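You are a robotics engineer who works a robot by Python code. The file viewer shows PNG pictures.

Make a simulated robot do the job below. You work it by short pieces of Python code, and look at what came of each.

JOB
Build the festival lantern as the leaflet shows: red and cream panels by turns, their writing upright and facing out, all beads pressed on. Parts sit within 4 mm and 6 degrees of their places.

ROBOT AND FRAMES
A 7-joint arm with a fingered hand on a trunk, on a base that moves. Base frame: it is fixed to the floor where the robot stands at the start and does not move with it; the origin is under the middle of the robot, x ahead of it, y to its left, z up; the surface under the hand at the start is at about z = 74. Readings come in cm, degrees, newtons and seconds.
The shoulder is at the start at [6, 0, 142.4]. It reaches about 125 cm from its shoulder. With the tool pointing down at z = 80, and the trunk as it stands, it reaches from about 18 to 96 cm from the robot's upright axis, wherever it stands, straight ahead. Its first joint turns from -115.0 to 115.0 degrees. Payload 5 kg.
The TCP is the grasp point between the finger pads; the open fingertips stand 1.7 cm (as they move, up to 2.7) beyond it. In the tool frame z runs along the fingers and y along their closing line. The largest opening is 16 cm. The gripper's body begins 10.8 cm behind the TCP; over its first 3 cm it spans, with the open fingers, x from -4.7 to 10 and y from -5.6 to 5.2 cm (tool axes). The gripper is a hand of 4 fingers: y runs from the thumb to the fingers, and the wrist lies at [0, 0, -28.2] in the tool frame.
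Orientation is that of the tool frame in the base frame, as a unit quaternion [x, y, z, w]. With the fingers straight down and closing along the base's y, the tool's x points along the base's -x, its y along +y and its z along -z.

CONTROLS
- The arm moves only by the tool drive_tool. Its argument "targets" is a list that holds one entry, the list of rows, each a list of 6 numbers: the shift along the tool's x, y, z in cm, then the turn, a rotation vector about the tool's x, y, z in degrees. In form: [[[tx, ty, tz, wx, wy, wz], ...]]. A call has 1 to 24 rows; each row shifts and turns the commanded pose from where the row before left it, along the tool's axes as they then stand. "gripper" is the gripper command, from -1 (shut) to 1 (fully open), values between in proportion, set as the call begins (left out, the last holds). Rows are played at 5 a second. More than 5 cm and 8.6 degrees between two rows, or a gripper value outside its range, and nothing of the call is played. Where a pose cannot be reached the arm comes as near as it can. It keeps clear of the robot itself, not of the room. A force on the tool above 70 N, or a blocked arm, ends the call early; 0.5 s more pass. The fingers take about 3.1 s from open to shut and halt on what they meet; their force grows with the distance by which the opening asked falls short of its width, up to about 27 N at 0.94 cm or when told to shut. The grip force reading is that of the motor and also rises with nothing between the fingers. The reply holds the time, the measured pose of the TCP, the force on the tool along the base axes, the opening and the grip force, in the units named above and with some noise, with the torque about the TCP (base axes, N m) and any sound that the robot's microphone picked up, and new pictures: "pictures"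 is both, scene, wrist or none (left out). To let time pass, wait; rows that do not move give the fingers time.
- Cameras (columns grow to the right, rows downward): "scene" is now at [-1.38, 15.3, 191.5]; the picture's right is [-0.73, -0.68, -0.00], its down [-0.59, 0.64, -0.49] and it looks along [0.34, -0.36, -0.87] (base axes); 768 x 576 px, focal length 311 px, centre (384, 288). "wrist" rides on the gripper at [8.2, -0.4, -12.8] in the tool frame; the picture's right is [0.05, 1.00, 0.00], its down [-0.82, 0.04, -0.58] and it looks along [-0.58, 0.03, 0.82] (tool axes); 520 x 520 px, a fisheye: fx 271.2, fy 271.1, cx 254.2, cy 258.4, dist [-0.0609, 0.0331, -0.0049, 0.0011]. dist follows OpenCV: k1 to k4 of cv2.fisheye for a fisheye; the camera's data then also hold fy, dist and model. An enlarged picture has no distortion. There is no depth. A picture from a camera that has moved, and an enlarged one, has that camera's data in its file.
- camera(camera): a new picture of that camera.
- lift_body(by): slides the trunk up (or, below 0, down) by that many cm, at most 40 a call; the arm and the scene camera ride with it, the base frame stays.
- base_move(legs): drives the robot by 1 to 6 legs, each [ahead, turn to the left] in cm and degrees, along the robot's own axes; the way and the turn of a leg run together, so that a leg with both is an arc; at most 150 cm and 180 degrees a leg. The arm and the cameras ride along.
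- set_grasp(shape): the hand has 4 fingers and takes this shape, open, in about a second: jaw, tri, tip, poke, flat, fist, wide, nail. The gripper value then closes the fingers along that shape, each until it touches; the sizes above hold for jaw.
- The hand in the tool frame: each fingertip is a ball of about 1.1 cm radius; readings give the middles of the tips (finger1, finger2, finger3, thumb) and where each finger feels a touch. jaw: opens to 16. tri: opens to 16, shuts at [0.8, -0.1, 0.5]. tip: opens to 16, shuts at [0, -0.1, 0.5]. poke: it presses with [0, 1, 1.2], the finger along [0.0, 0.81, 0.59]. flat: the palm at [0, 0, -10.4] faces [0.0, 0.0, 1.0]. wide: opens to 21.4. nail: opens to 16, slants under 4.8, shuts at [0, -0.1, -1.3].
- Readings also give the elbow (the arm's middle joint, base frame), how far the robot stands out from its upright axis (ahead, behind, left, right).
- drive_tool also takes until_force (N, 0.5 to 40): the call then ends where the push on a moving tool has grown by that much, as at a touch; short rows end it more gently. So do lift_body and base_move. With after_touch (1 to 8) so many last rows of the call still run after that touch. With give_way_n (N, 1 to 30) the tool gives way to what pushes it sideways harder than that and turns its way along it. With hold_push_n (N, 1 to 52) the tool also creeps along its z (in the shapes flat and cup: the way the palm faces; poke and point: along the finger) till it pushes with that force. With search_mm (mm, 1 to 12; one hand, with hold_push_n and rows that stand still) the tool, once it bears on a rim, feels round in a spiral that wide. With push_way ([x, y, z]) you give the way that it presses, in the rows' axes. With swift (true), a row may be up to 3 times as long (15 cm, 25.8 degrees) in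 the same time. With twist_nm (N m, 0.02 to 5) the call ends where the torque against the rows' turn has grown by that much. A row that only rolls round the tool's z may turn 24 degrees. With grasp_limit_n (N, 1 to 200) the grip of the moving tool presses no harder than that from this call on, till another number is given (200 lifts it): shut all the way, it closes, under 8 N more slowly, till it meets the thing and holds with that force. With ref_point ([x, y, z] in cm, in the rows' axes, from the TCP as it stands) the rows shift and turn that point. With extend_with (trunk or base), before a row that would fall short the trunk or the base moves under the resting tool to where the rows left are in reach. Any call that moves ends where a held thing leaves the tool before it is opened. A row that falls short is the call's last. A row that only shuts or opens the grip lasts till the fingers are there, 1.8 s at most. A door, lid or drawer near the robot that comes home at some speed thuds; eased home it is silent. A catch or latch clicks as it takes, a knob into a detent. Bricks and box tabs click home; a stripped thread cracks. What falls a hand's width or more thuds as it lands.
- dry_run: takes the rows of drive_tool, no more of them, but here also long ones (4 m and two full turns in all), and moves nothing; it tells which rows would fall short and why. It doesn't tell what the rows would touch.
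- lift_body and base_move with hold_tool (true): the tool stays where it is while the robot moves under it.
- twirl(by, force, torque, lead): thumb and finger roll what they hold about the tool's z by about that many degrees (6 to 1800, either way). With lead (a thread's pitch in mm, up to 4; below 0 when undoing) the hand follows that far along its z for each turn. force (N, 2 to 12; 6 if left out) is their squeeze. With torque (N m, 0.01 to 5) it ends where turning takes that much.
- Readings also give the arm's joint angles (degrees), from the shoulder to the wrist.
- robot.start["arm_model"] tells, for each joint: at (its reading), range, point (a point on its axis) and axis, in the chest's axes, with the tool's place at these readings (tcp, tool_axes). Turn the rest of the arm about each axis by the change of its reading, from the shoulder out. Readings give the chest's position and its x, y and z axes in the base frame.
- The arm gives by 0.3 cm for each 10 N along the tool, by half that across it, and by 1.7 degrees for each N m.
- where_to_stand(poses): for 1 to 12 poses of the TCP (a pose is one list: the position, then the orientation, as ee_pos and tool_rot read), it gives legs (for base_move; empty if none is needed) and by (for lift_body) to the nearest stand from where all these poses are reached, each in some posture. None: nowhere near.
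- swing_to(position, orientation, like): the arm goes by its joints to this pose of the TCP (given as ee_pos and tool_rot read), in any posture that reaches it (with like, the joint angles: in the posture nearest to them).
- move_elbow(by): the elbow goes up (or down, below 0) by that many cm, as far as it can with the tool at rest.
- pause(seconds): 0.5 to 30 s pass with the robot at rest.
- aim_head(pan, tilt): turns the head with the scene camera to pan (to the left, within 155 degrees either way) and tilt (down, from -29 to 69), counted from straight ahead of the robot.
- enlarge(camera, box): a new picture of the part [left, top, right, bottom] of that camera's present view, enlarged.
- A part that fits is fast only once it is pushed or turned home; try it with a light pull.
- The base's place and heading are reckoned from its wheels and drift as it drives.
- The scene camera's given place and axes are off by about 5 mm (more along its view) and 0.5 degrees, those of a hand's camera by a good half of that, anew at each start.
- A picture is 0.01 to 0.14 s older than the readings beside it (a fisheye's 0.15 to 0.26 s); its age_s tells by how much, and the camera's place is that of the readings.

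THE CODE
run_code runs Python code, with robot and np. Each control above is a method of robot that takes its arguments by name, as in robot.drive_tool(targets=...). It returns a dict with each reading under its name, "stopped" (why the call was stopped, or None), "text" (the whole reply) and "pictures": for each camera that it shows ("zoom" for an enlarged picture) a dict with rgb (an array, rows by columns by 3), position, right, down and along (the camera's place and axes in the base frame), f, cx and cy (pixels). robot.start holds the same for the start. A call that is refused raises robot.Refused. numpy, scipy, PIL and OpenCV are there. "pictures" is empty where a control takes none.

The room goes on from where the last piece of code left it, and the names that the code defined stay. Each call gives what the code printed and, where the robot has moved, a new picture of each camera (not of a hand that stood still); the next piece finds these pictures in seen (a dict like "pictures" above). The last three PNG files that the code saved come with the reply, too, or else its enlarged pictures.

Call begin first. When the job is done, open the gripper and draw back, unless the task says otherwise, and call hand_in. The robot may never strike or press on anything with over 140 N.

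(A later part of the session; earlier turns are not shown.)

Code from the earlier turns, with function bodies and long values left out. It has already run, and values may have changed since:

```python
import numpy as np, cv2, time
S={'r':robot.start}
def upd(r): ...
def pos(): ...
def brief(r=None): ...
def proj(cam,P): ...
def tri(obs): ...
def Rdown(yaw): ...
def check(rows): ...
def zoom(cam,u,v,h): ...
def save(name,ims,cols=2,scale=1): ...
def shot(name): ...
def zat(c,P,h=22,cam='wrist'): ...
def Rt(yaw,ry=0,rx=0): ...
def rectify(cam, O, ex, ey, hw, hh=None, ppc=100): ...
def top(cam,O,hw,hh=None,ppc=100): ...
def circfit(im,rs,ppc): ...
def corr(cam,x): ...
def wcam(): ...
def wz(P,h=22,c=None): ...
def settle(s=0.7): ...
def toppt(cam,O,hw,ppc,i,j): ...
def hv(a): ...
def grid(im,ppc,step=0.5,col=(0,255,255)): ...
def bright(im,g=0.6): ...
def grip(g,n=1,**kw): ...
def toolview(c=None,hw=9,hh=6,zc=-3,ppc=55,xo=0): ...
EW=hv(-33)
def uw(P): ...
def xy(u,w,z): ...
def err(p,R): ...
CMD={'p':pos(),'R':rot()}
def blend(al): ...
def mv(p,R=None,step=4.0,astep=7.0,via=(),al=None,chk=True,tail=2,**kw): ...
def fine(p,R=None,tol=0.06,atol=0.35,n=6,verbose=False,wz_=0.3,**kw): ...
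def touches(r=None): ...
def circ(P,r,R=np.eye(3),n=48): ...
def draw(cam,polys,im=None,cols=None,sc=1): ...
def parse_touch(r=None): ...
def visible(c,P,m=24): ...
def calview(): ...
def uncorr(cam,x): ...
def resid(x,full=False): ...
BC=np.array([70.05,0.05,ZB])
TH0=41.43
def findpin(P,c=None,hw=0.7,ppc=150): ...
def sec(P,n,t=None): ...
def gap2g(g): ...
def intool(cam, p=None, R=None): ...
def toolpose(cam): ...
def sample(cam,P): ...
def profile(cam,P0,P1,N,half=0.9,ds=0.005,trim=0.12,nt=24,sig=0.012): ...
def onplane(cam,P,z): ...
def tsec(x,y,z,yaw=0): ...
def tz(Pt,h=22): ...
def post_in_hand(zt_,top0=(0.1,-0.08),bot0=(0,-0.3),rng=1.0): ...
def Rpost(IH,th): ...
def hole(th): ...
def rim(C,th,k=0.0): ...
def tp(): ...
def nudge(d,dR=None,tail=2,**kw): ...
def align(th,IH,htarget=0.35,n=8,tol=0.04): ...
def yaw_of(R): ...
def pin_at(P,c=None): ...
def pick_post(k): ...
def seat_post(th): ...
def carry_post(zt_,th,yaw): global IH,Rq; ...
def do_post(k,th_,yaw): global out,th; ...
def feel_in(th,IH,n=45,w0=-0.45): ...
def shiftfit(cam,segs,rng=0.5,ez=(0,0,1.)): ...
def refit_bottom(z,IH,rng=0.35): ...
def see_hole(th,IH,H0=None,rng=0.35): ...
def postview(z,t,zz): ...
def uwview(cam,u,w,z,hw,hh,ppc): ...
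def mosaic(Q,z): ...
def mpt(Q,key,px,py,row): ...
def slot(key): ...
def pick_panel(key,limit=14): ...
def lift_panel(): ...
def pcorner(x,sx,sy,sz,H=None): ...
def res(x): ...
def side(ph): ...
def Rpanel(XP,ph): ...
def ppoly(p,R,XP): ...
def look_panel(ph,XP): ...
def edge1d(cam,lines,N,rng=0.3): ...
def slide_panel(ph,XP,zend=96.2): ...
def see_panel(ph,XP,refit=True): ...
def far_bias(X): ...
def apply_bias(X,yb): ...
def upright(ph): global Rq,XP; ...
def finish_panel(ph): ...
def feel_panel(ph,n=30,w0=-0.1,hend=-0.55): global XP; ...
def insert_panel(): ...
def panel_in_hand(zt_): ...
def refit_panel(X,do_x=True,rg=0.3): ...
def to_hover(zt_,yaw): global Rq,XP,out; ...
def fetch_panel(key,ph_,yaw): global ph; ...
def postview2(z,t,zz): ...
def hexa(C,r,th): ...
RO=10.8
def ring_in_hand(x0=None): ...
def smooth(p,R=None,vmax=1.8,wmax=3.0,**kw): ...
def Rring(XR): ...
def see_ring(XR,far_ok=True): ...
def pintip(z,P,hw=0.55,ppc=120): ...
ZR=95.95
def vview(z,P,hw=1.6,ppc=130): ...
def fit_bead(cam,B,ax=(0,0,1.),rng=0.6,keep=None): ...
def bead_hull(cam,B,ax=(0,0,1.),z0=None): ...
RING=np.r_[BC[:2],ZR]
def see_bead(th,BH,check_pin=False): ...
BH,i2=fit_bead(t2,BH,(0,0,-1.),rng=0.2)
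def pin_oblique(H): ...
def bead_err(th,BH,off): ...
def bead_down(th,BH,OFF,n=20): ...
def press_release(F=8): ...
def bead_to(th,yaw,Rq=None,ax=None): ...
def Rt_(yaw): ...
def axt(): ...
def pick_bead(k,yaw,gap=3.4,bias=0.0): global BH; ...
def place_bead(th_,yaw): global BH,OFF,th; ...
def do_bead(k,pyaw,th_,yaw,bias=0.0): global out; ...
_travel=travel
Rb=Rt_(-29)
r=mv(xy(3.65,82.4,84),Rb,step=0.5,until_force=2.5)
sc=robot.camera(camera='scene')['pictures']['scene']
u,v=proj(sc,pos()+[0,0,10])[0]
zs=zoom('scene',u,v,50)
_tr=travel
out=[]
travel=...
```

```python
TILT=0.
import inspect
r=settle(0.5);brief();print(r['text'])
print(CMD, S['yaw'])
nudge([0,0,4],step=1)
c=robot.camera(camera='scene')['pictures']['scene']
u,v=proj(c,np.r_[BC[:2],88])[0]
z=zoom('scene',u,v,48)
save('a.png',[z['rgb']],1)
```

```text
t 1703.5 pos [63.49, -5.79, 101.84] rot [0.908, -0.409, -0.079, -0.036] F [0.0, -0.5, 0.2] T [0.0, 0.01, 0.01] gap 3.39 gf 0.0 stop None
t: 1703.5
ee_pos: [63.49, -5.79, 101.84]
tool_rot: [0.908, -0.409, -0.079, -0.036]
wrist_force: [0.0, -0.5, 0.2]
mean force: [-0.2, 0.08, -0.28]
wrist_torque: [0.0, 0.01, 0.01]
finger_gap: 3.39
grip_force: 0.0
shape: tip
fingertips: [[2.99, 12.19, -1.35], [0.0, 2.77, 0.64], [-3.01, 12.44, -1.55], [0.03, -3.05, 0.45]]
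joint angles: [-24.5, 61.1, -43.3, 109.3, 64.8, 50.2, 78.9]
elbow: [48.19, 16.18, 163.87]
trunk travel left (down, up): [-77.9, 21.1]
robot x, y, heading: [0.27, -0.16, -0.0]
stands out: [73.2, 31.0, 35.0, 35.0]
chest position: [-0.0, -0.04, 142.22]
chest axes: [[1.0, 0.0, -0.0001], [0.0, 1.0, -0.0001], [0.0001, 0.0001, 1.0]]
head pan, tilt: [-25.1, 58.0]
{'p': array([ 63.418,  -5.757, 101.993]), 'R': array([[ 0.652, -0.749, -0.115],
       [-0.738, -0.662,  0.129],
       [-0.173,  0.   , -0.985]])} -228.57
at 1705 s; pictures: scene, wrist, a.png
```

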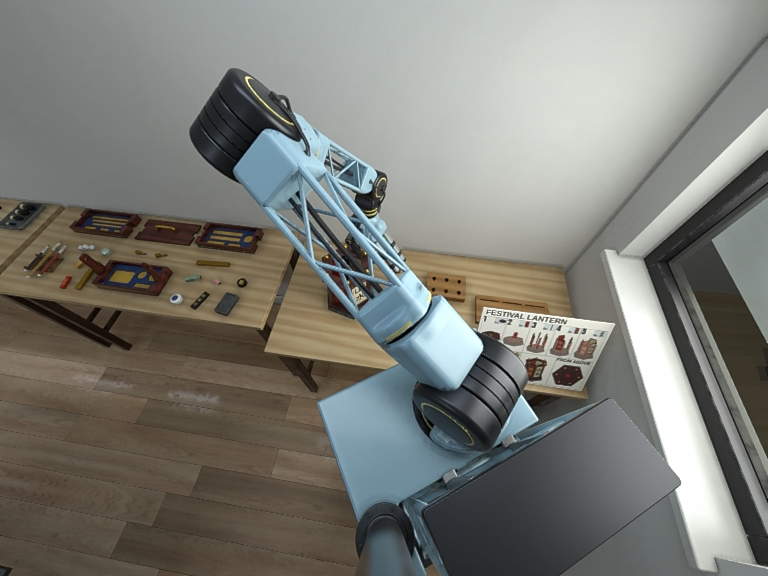

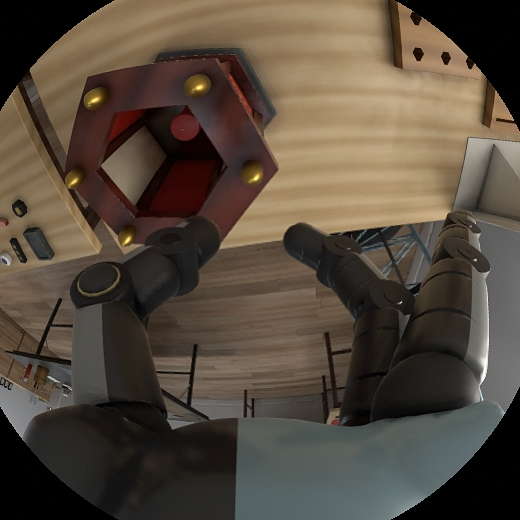

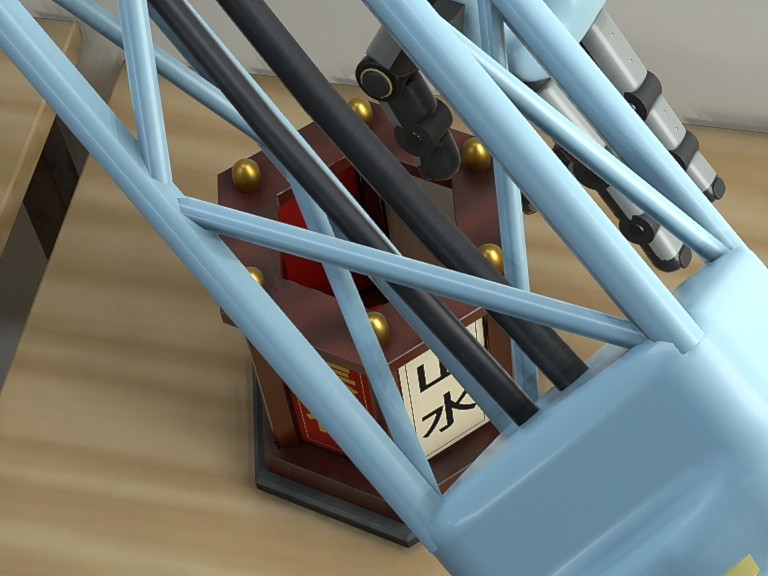

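```python
travel([70,0,108],-20,zsafe=108)
r=upd(robot.set_grasp(shape='poke'));r=settle(0.7);print(r['text'])
```

```text
t: 1714.7
ee_pos: [70.1, -0.24, 107.93]
tool_rot: [0.176, 0.984, 0.002, -0.001]
wrist_force: [-1.5, 0.6, -0.1]
mean force: [-0.17, 0.16, -0.03]
wrist_torque: [-0.02, -0.04, 0.0]
finger_gap: 0.02
grip_force: 0.0
shape: poke
fingertips: [[2.98, 1.35, -3.91], [0.01, 1.38, -3.98], [-2.97, 1.37, -3.87], [0.05, 0.0, 0.38]]
joint angles: [-4.0, 45.2, -5.6, 106.5, 9.1, 28.7, -77.7]
elbow: [44.4, 2.15, 174.52]
trunk travel left (down, up): [-77.9, 21.1]
robot x, y, heading: [0.27, -0.16, -0.0]
stands out: [77.2, 31.0, 35.0, 35.0]
chest position: [-0.0, -0.04, 142.27]
chest axes: [[1.0, 0.0, -0.0001], [0.0, 1.0, -0.0001], [0.0001, 0.0001, 1.0]]
head pan, tilt: [-25.1, 58.0]
at 1715 s; pictures: scene, wrist
```

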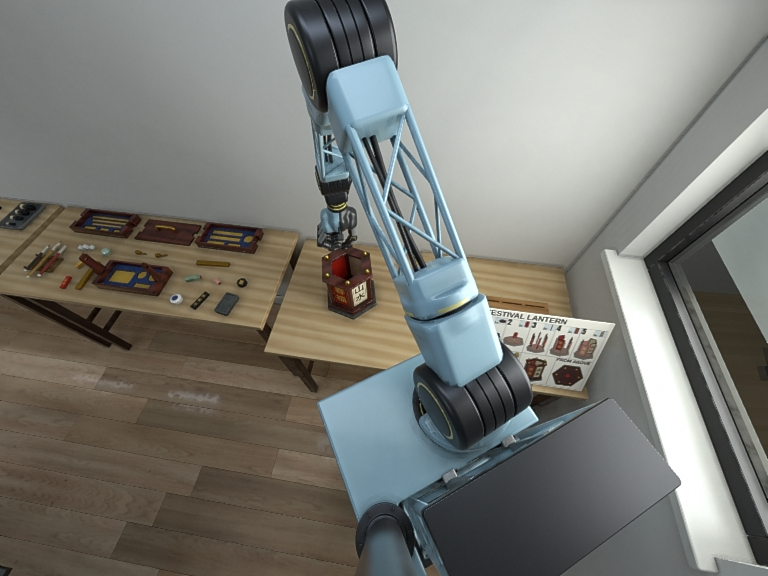

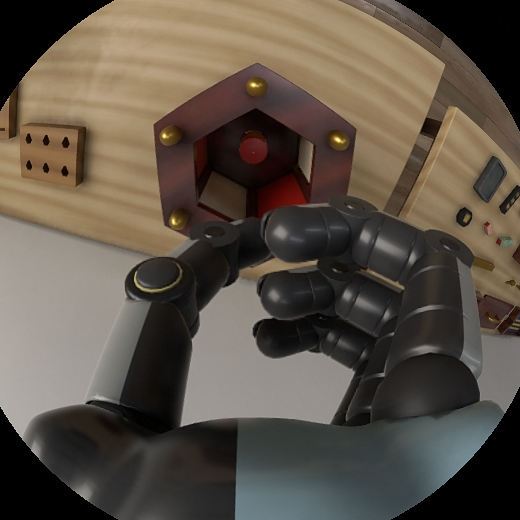

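```python
c=robot.camera(camera='scene')['pictures']['scene']
u,v=proj(c,pos()+[0,0,0])[0]
z=zoom('scene',u,v,16)
z2=tz(np.array([0,0,0.8]),45)
save('a.png',[bright(z['rgb'],0.7),bright(z2['rgb'],0.6)],2)
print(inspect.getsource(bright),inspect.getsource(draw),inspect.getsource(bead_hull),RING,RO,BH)
```

```text
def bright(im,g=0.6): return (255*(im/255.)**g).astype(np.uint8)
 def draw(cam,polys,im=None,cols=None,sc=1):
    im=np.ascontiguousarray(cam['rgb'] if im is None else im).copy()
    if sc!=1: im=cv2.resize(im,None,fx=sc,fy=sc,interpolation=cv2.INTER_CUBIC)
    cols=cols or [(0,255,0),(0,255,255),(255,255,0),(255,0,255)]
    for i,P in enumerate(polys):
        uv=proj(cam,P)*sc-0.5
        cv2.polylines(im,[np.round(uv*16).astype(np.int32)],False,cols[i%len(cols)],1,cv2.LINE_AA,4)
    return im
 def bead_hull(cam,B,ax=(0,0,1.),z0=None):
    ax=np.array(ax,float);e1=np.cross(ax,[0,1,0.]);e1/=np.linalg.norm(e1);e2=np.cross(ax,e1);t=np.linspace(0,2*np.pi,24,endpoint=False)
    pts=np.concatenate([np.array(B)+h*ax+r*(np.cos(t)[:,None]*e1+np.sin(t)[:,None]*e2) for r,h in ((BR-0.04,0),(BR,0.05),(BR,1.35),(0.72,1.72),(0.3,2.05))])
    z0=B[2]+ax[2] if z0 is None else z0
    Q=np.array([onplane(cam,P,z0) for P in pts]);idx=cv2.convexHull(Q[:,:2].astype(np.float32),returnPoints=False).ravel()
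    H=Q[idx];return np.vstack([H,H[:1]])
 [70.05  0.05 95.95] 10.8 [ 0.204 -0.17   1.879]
at 1715 s; pictures: a.png
```

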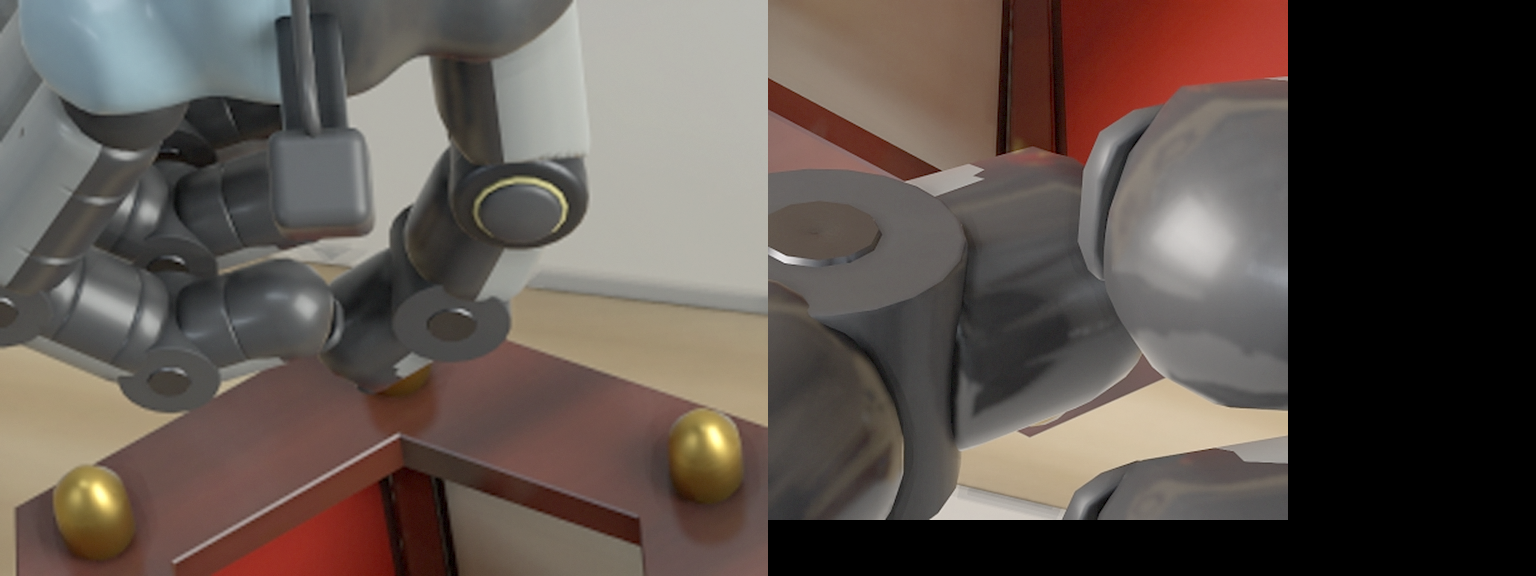

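```python
r=upd(robot.set_grasp(shape='fist'));r=settle(0.7);print(r['fingertips'],r['finger_gap'])
c=robot.camera(camera='scene')['pictures']['scene']
u,v=proj(c,pos()+[0,0,2])[0]
z=zoom('scene',u,v,22)
save('a.png',[bright(z['rgb'],0.7)],1)
```

```text
[[3.03, -4.84, -11.41], [-0.07, -0.08, 0.86], [-3.03, -4.99, -11.8], [-0.05, -1.36, 0.05]] 0.02
at 1717 s; pictures: scene, wrist, a.png
```

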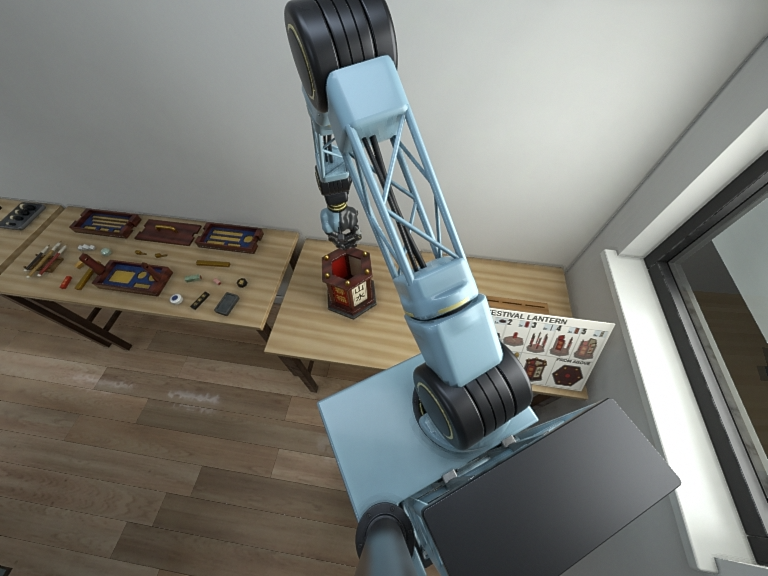

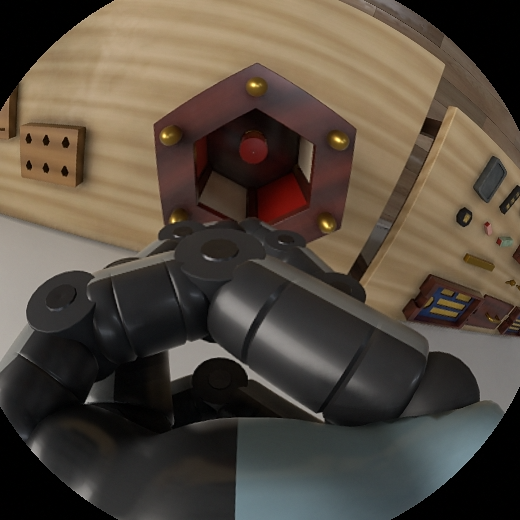

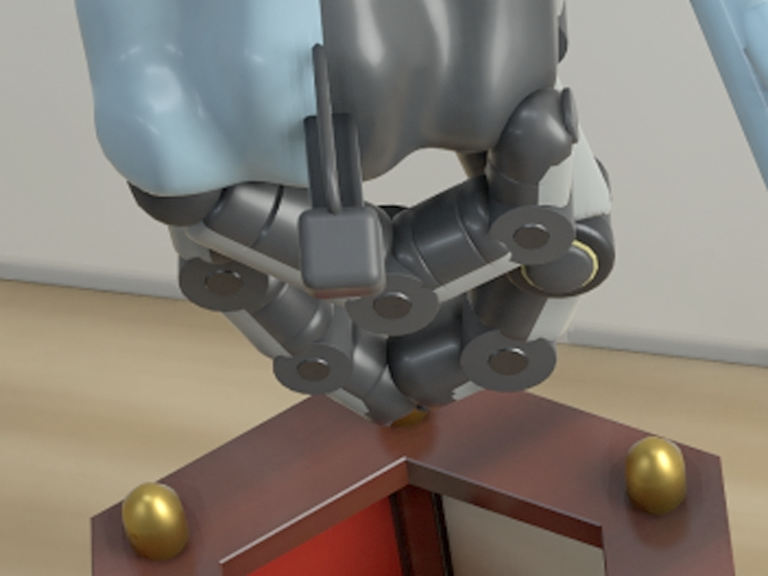

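```python
r=upd(robot.set_grasp(shape='tip'));r=settle(0.7);print(r['fingertips'],r['finger_gap'])
r=grip(gap2g(0.2),2,grasp_limit_n=200);r=settle(1.5);print(r['fingertips'],r['finger_gap'],r['grip_force'])
c=robot.camera(camera='scene')['pictures']['scene']
u,v=proj(c,pos()+[0,0,-0.5])[0]
z=zoom('scene',u,v,12)
z2=tz(np.array([0,0,0.8]),35)
save('a.png',[bright(z['rgb'],0.7),bright(z2['rgb'],0.6)],2)
```

```text
[[3.01, 12.2, -1.18], [0.05, 8.99, 0.58], [-3.02, 12.37, -1.5], [-0.03, -9.31, 0.38]] 15.86
[[3.02, 11.69, -0.88], [-0.01, 0.63, 0.62], [-2.97, 11.68, -0.77], [-0.08, -1.14, 0.27]] 0.0 27.4
at 1726 s; pictures: scene, wrist, a.png
```

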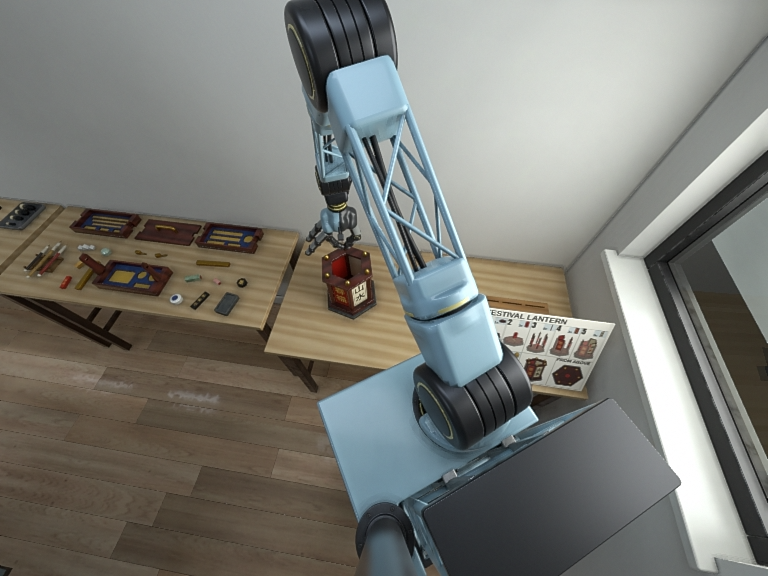

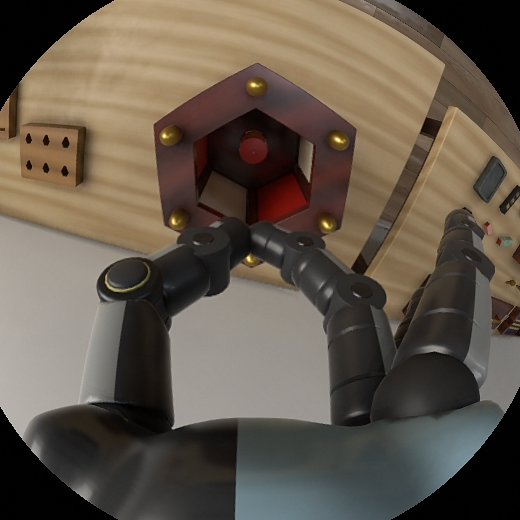

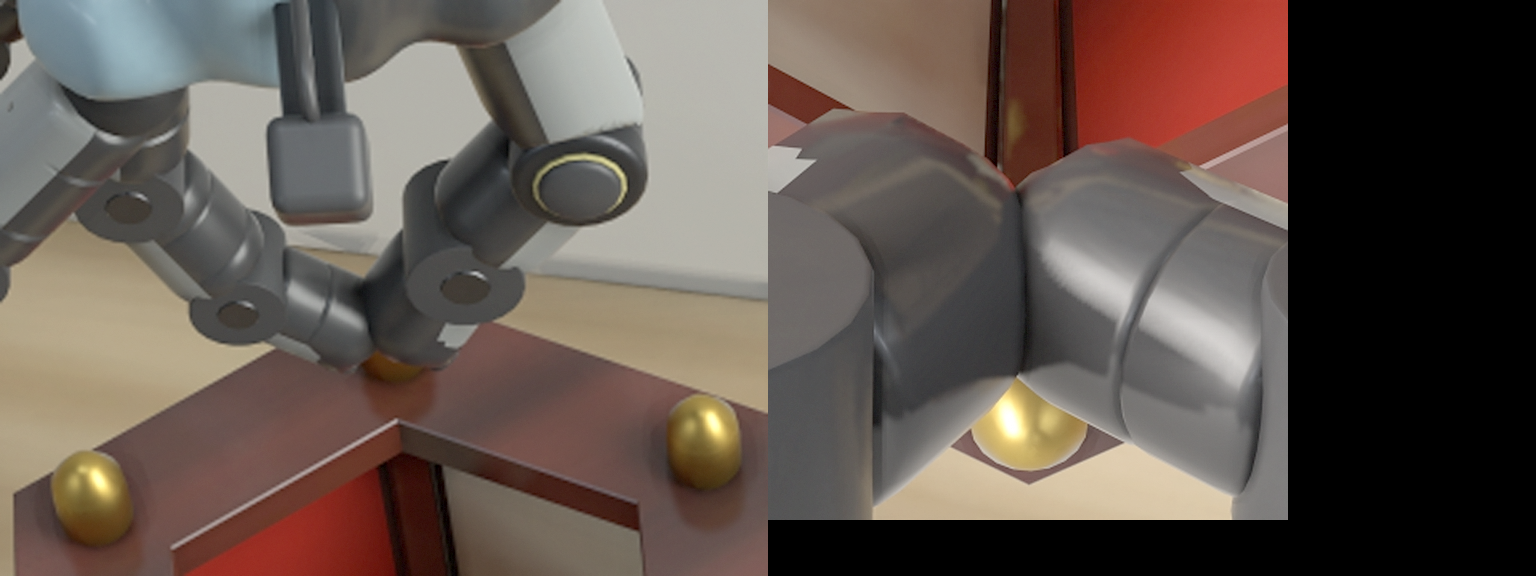

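```python
PT=np.array([0.0,-0.25,1.8]);ZBT=98.0
def hover(th,yaw=-20,hh=2.6,n=3):
    R=Rdown(yaw);B=np.r_[hole(th)[:2],ZR]
    tgt=np.r_[B[:2],ZBT+hh]-R@PT
    travel(tgt,yaw,zsafe=max(tgt[2],CMD['p'][2]));settle();fine(tgt,R,tol=0.1,n=3)
    for i in range(n):
        settle(0.5)
        z=wz(B+[0,0,1],26);Bf,im=fit_bead(z,B,rng=0.45)
        p,Rc=toolpose(z);Q=p+Rc@PT;e=(Bf-Q)*[1,1,0]
        print('bead off',(Bf-B)[:2].round(2),'err',e[:2].round(2),'h %.2f'%(Q[2]-ZBT))
        if np.linalg.norm(e)<0.08: break
        if i<n-1: nudge(e*0.9)
    return im,Bf
th=161.43
im,Bf=hover(th)
save('a.png',[im],1)
```

```text
bead off [0.19 0.02] err [ 0.13 -0.03] h 2.69
bead off [0.15 0.03] err [-0.03  0.02] h 2.54
at 1733 s; pictures: scene, wrist, a.png
```

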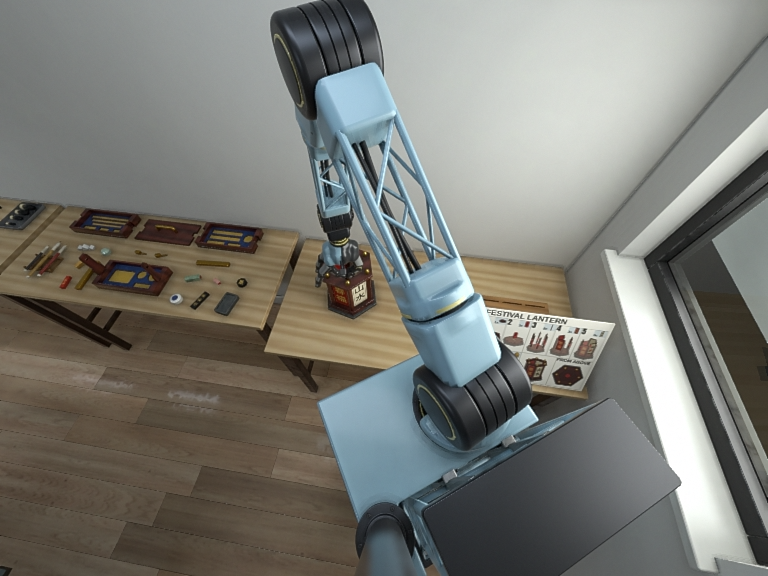

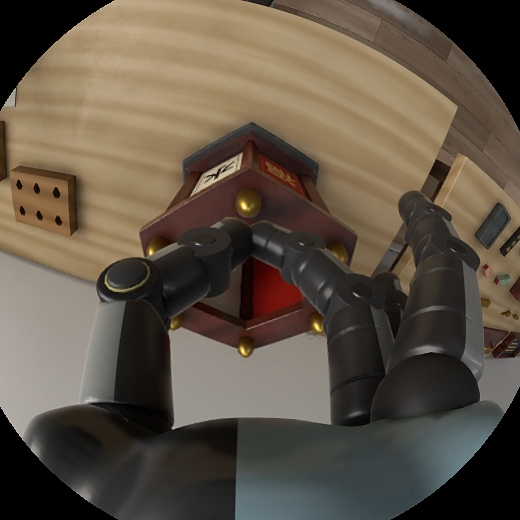

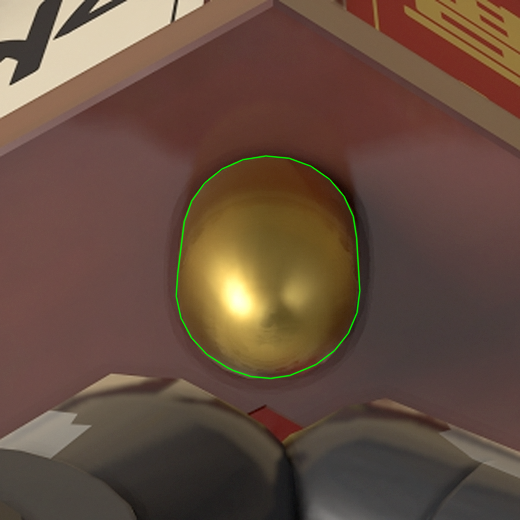

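```python
def push(Bf,F=14,Fl=4.0,verbose=True):
    nudge([0,0,-2.0],step=0.5,until_force=4);r=settle(0.6);F0=np.array(r['mean force'])
    p,R=tp();Q=p+R@PT;e=(Bf-Q)*[1,1,0];print('near: h %.2f'%(Q[2]-ZBT),'err',e[:2].round(2),'F0',F0)
    if np.linalg.norm(e)>0.1 and Q[2]-ZBT>0.25: nudge(e*0.8);settle(0.5)
    log=[];snd=[]
    for i in range(22):
        r1=nudge([0,0,-0.12],tail=1);r=settle(0.5);f=np.array(r['mean force'])-F0
        snd+=[l for l in (r1['text']+'\n'+r['text']).split('\n') if 'sound' in l or 'heard' in l or 'click' in l]
        p,R=tp();Q=p+R@PT
        if f[2]>0.7 and verbose: print('  h %.2f'%(Q[2]-ZBT),'xy',(Q-Bf)[:2].round(2),'F',f.round(1),r.get('touch'))
        if f[2]>F or np.linalg.norm(f[:2])>Fl or Q[2]-ZBT<-0.8: break
    r=settle(1.0);print('  held',(np.array(r['mean force'])-F0).round(1),snd)
    z=wz(np.r_[Bf[:2],ZR+1],30)
    for i in range(4): nudge([0,0,0.2],tail=0)
    nudge([0,0,2.4],step=0.8);settle(0.5)
    z2=wz(Bf+[0,0,1],26);B2,im2=fit_bead(z2,Bf,rng=0.3);print('bead moved',(B2-Bf)[:2].round(2))
    return [bright(z['rgb'],0.8),im2]
ims=push(Bf)
save('a.png',ims,2)
```

```text
near: h 0.65 err [0.04 0.  ] F0 [-0.16 -0.04 -0.08]
  h -0.14 xy [-0.11 -0.01] F [ 0.4 -0.   1.8] None
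  h -0.17 xy [0.   0.05] F [ 0.  -0.   4.3] None
  h -0.19 xy [0.01 0.06] F [-0.4  0.1  5.9] [None, None, None, [0.05, -0.43, 1.03]]
  h -0.27 xy [-0.04  0.06] F [ 0.5 -0.2  6. ] [None, None, None, [0.02, -0.46, 1.07]]
  h -0.18 xy [ 0.06 -0.01] F [-0.2  0.1 10.5] [None, None, None, [-0.05, -0.56, 0.99]]
  h -0.20 xy [ 0.11 -0.  ] F [ 0.2  0.4 13.5] [None, [-0.16, 0.3, 1.75], None, [0.05, -0.83, 1.26]]
  h -0.23 xy [0.12 0.  ] F [ 0.3  0.9 16.6] [None, [-0.08, 0.32, 1.77], None, [-0.04, -0.7, 1.33]]
  held [-0.   0.4 16.3] []
bead moved [ 0.02 -0.02]
at 1753 s; pictures: scene, wrist, a.png
```

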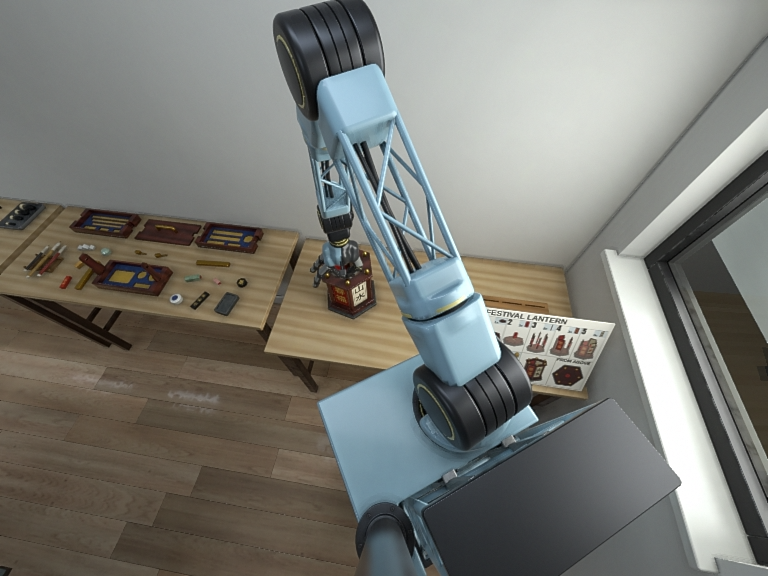

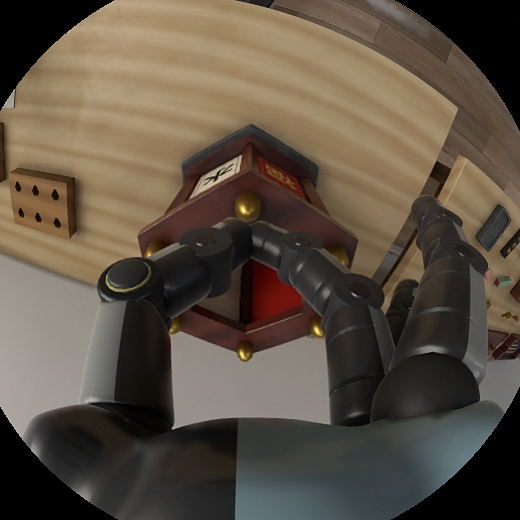

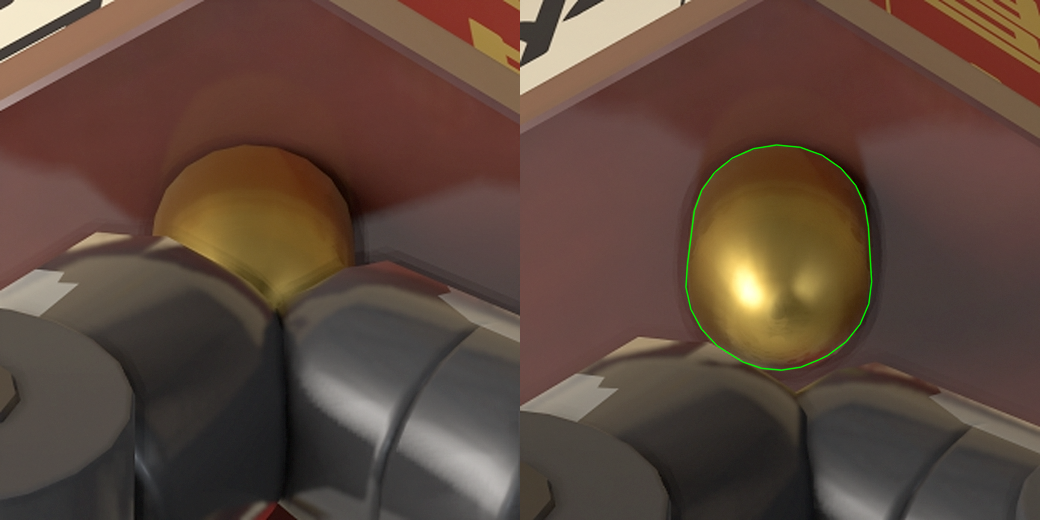

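```python
r=settle(0.5);print(r['fingertips'])
th=101.43
im,Bf=hover(th)
print(S['r']['fingertips'])
save('a.png',[im],1)
```

```text
[[3.0, 9.7, 0.3], [-0.02, 0.43, 0.5], [-3.06, 10.57, 0.01], [0.06, -0.92, 0.31]]
bead off [0.16 0.11] err [ 0.08 -0.08] h 2.82
bead off [ 0.17 -0.03] err [-0.09 -0.04] h 2.63
bead off [ 0.03 -0.06] err [0.03 0.13] h 2.73
[[3.01, 9.45, 0.53], [-0.02, 0.43, 0.5], [-3.01, 9.39, 0.36], [0.06, -0.92, 0.31]]
at 1761 s; pictures: scene, wrist, a.png
```

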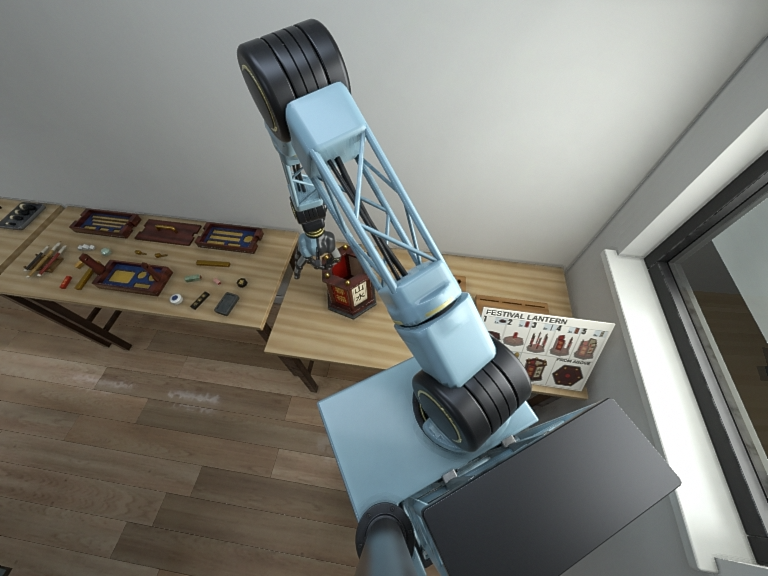

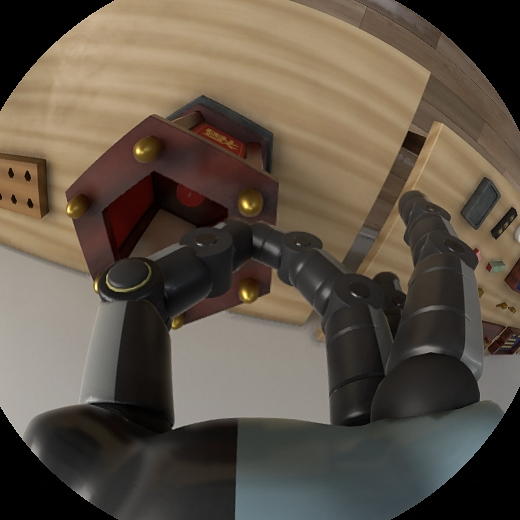

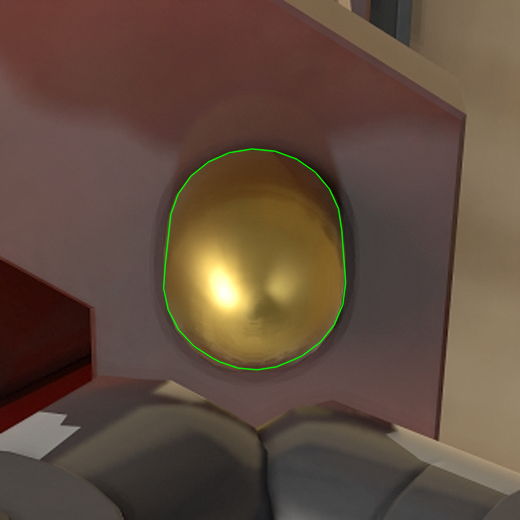

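```python
ims=push(Bf)
th=41.43
im,Bf=hover(th)
ims+=push(Bf)
save('a.png',ims,2)
```

```text
near: h 0.52 err [-0.03  0.09] F0 [ 0.32 -0.17 -0.27]
  h 0.08 xy [ 0.14 -0.11] F [0.  0.6 0.8] None
  h 0.03 xy [ 0.16 -0.09] F [-0.4  0.6  2. ] None
  h -0.01 xy [-0.02 -0.24] F [-0.   0.5  3.1] None
  h -0.12 xy [-0.04 -0.03] F [0.  0.6 4.8] None
  h -0.15 xy [ 0.01 -0.  ] F [-0.4  0.9  7.4] None
  h -0.12 xy [ 0.06 -0.02] F [0.1 0.8 9.5] [None, [0.16, 0.04, 1.26], None, [0.08, -0.39, 0.82]]
  h -0.12 xy [ 0.1  -0.01] F [-0.4  0.8 10.2] [None, [0.07, 0.08, 1.22], None, [0.05, -0.39, 0.97]]
  h -0.14 xy [ 0.12 -0.06] F [ 0.   1.  12.5] [None, [0.13, 0.12, 1.23], None, [0.12, -0.39, 0.98]]
  h -0.27 xy [0.1  0.01] F [-0.8  1.4 15. ] [None, [0.09, 0.12, 1.31], None, [0.15, -0.42, 1.02]]
  held [-0.5  1.3 14.7] []
bead moved [0.02 0.02]
bead off [0.17 0.04] err [0.07 0.06] h 2.52
bead off [0.18 0.04] err [0.07 0.06] h 2.52
bead off [ 0.14 -0.13] err [ 0.03 -0.02] h 2.51
near: h 0.63 err [0.08 0.1 ] F0 [-0.16 -0.27 -0.15]
  h -0.11 xy [-0.11  0.2 ] F [-0.1  0.1  0.8] None
  h -0.04 xy [0.07 0.13] F [ 0.1 -0.   1.7] None
  h -0.08 xy [0.09 0.15] F [0.5 0.3 3.3] None
  h -0.12 xy [0.07 0.22] F [0.1 0.1 5.1] None
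  h -0.15 xy [0.09 0.23] F [0.3 0.1 6.8] [None, None, None, [0.08, -0.37, 0.91]]
  h -0.27 xy [0.12 0.17] F [-0.2  0.6 11.8] [None, None, None, [0.05, -0.38, 0.89]]
  h -0.20 xy [0.25 0.16] F [ 0.4  0.1 13.9] [None, None, None, [0.07, -0.55, 0.97]]
  h -0.18 xy [0.2  0.15] F [ 0.5  0.5 14.6] [None, [0.2, 0.11, 1.34], None, [0.11, -0.42, 1.04]]
  held [ 0.4  0.4 14.4] []
bead moved [-0.06  0.04]
at 1810 s; pictures: scene, wrist, a.png
```

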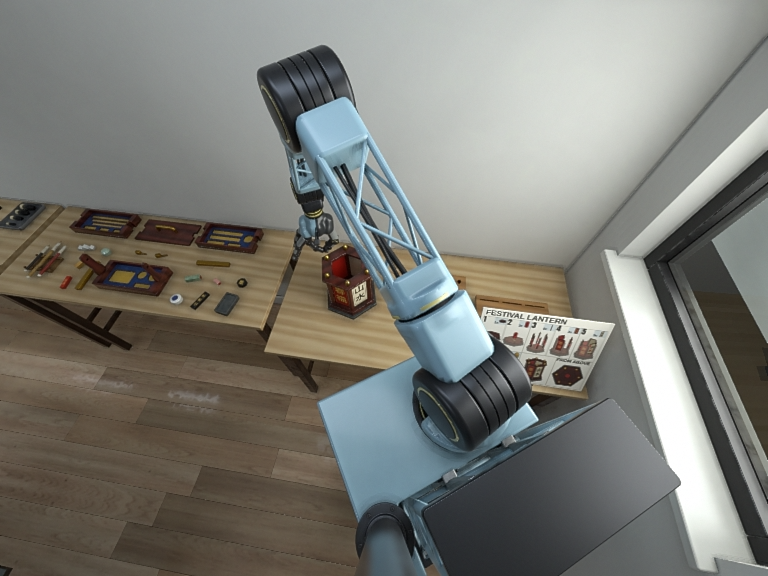

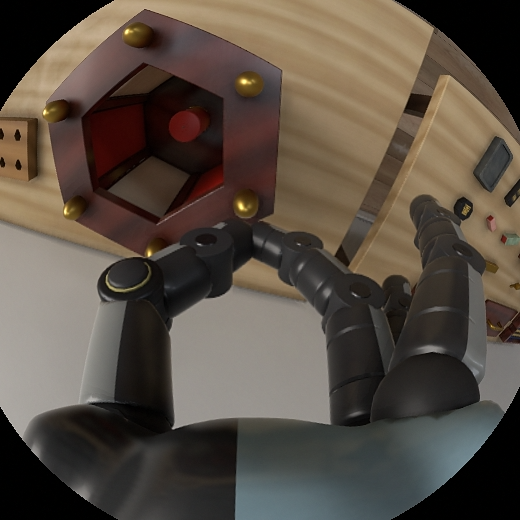

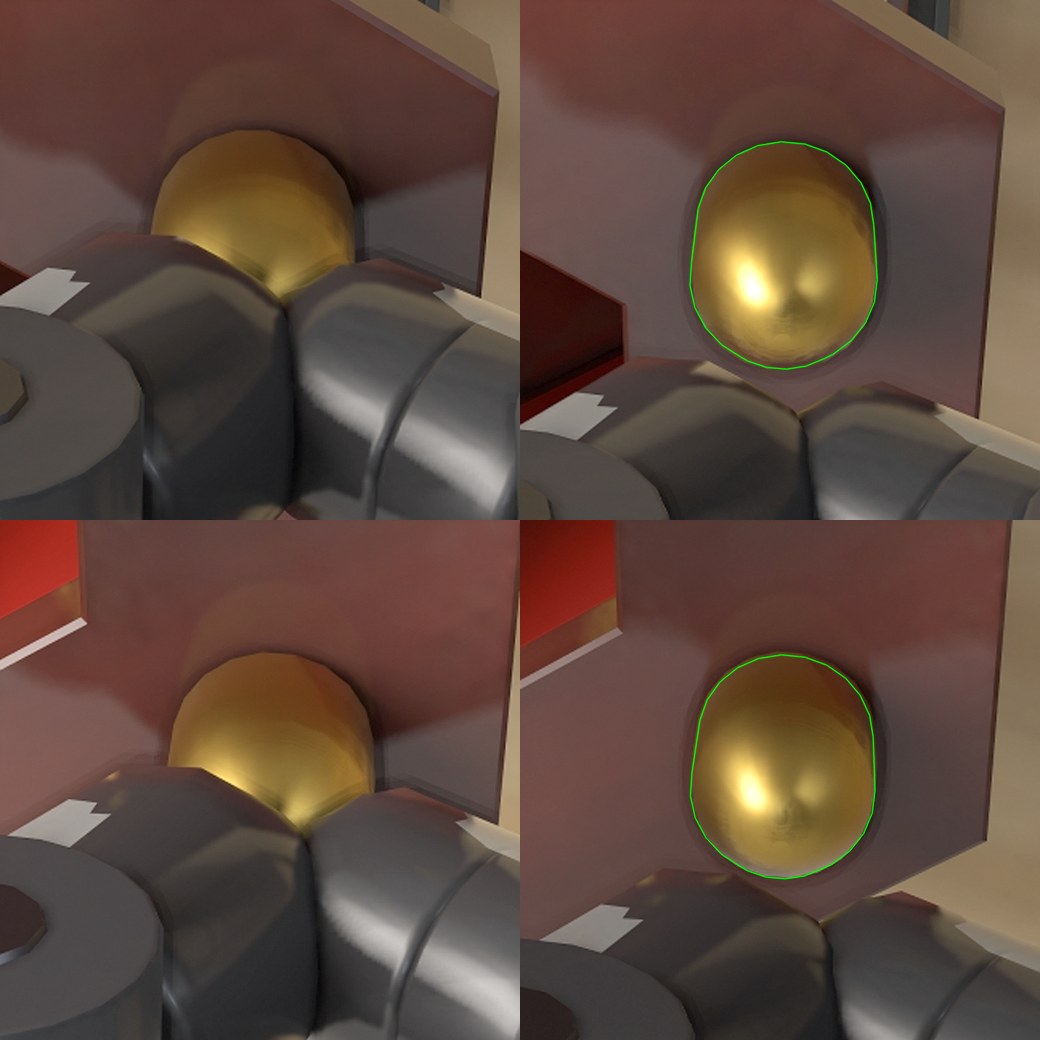

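```python
ims=[]
for th in (-18.57,-78.57,-138.57):
    print('---',th)
    im,Bf=hover(th)
    ims+=push(Bf)
save('a.png',ims[0::2]+ims[1::2],3)
```

```text
--- -18.57
bead off [ 0.11 -0.07] err [ 0.03 -0.02] h 2.62
near: h 0.50 err [-0.01 -0.23] F0 [ 0.1  -0.2   0.05]
  h -0.15 xy [ 0.11 -0.05] F [0.6 0.8 1.3] None
  h -0.18 xy [ 0.12 -0.05] F [0.3 0.2 2.7] None
  h -0.09 xy [-0.01  0.06] F [-0.4 -0.   4.3] None
  h -0.11 xy [-0.06  0.05] F [0.4 0.4 6.4] None
  h -0.13 xy [-0.    0.06] F [0.2 0.4 6.8] None
  h -0.25 xy [0.05 0.05] F [ 0.1  0.8 10.9] [None, None, None, [0.15, -0.39, 0.86]]
  h -0.26 xy [0.17 0.01] F [ 0.1  0.7 11.5] [None, None, None, [0.12, -0.39, 0.85]]
  h -0.32 xy [0.1  0.03] F [ 0.   0.5 15.6] [None, None, None, [0.12, -0.49, 0.99]]
  held [ 0.1  0.4 15.4] ['heard: snap']
bead moved [-0.12  0.02]
--- -78.57
bead off [ 0.16 -0.02] err [0.14 0.04] h 2.68
bead off [0.11 0.05] err [-0.09 -0.01] h 2.66
bead off [0.1  0.05] err [-0.09 -0.01] h 2.66
near: h 0.69 err [-0.13  0.12] F0 [-0.39 -0.01 -0.07]
  h -0.07 xy [ 0.04 -0.04] F [ 0.5 -0.   1.3] None
  h -0.12 xy [ 0.05 -0.05] F [ 0.5 -0.4  2. ] None
  h -0.08 xy [0.08 0.15] F [ 0.5 -0.1  5. ] None
  h -0.01 xy [-0.02  0.09] F [0.1 0.4 7.4] None
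  h -0.04 xy [0.04 0.1 ] F [ 0.6 -0.1  9.8] [None, None, None, [0.09, -0.38, 0.92]]
  h -0.05 xy [0.04 0.07] F [ 0.5  0.1 13. ] [None, [0.08, 0.12, 1.19], None, [0.06, -0.42, 0.98]]
  h -0.13 xy [0.   0.12] F [ 0.3  0.4 15. ] [None, [0.18, 0.12, 1.31], None, [0.12, -0.3, 1.02]]
  held [ 0.4  0.6 14.3] ['heard: snap']
bead moved [0.12 0.02]
--- -138.57
bead off [ 0.08 -0.07] err [-0.03 -0.06] h 2.77
near: h 0.78 err [-0.21 -0.01] F0 [ 0.03 -0.28  0.19]
  h -0.07 xy [0.   0.09] F [0.  0.8 1.3] None
  h -0.12 xy [0.02 0.11] F [-0.   0.8  3.1] None
  h -0.19 xy [-0.11  0.12] F [0.6 1.  4.6] None
  h -0.06 xy [-0.01 -0.08] F [0.5 1.  7.7] None
  h -0.07 xy [ 0.03 -0.06] F [0.2 1.1 8.1] None
  h -0.11 xy [ 0.01 -0.07] F [ 0.4  1.  10.7] [None, [0.13, 0.1, 1.28], None, [0.02, -0.41, 0.91]]
  h -0.14 xy [ 0.07 -0.02] F [-0.3  0.8 12.4] [None, [0.18, 0.07, 1.34], None, [0.02, -0.4, 0.95]]
  h -0.16 xy [0.05 0.03] F [-0.3  0.6 15.6] [None, [0.17, 0.0, 1.3], None, [0.06, -0.48, 1.04]]
  held [-0.1  0.9 15.2] []
bead moved [0.01 0.09]
at 1893 s; pictures: scene, wrist, a.png
```

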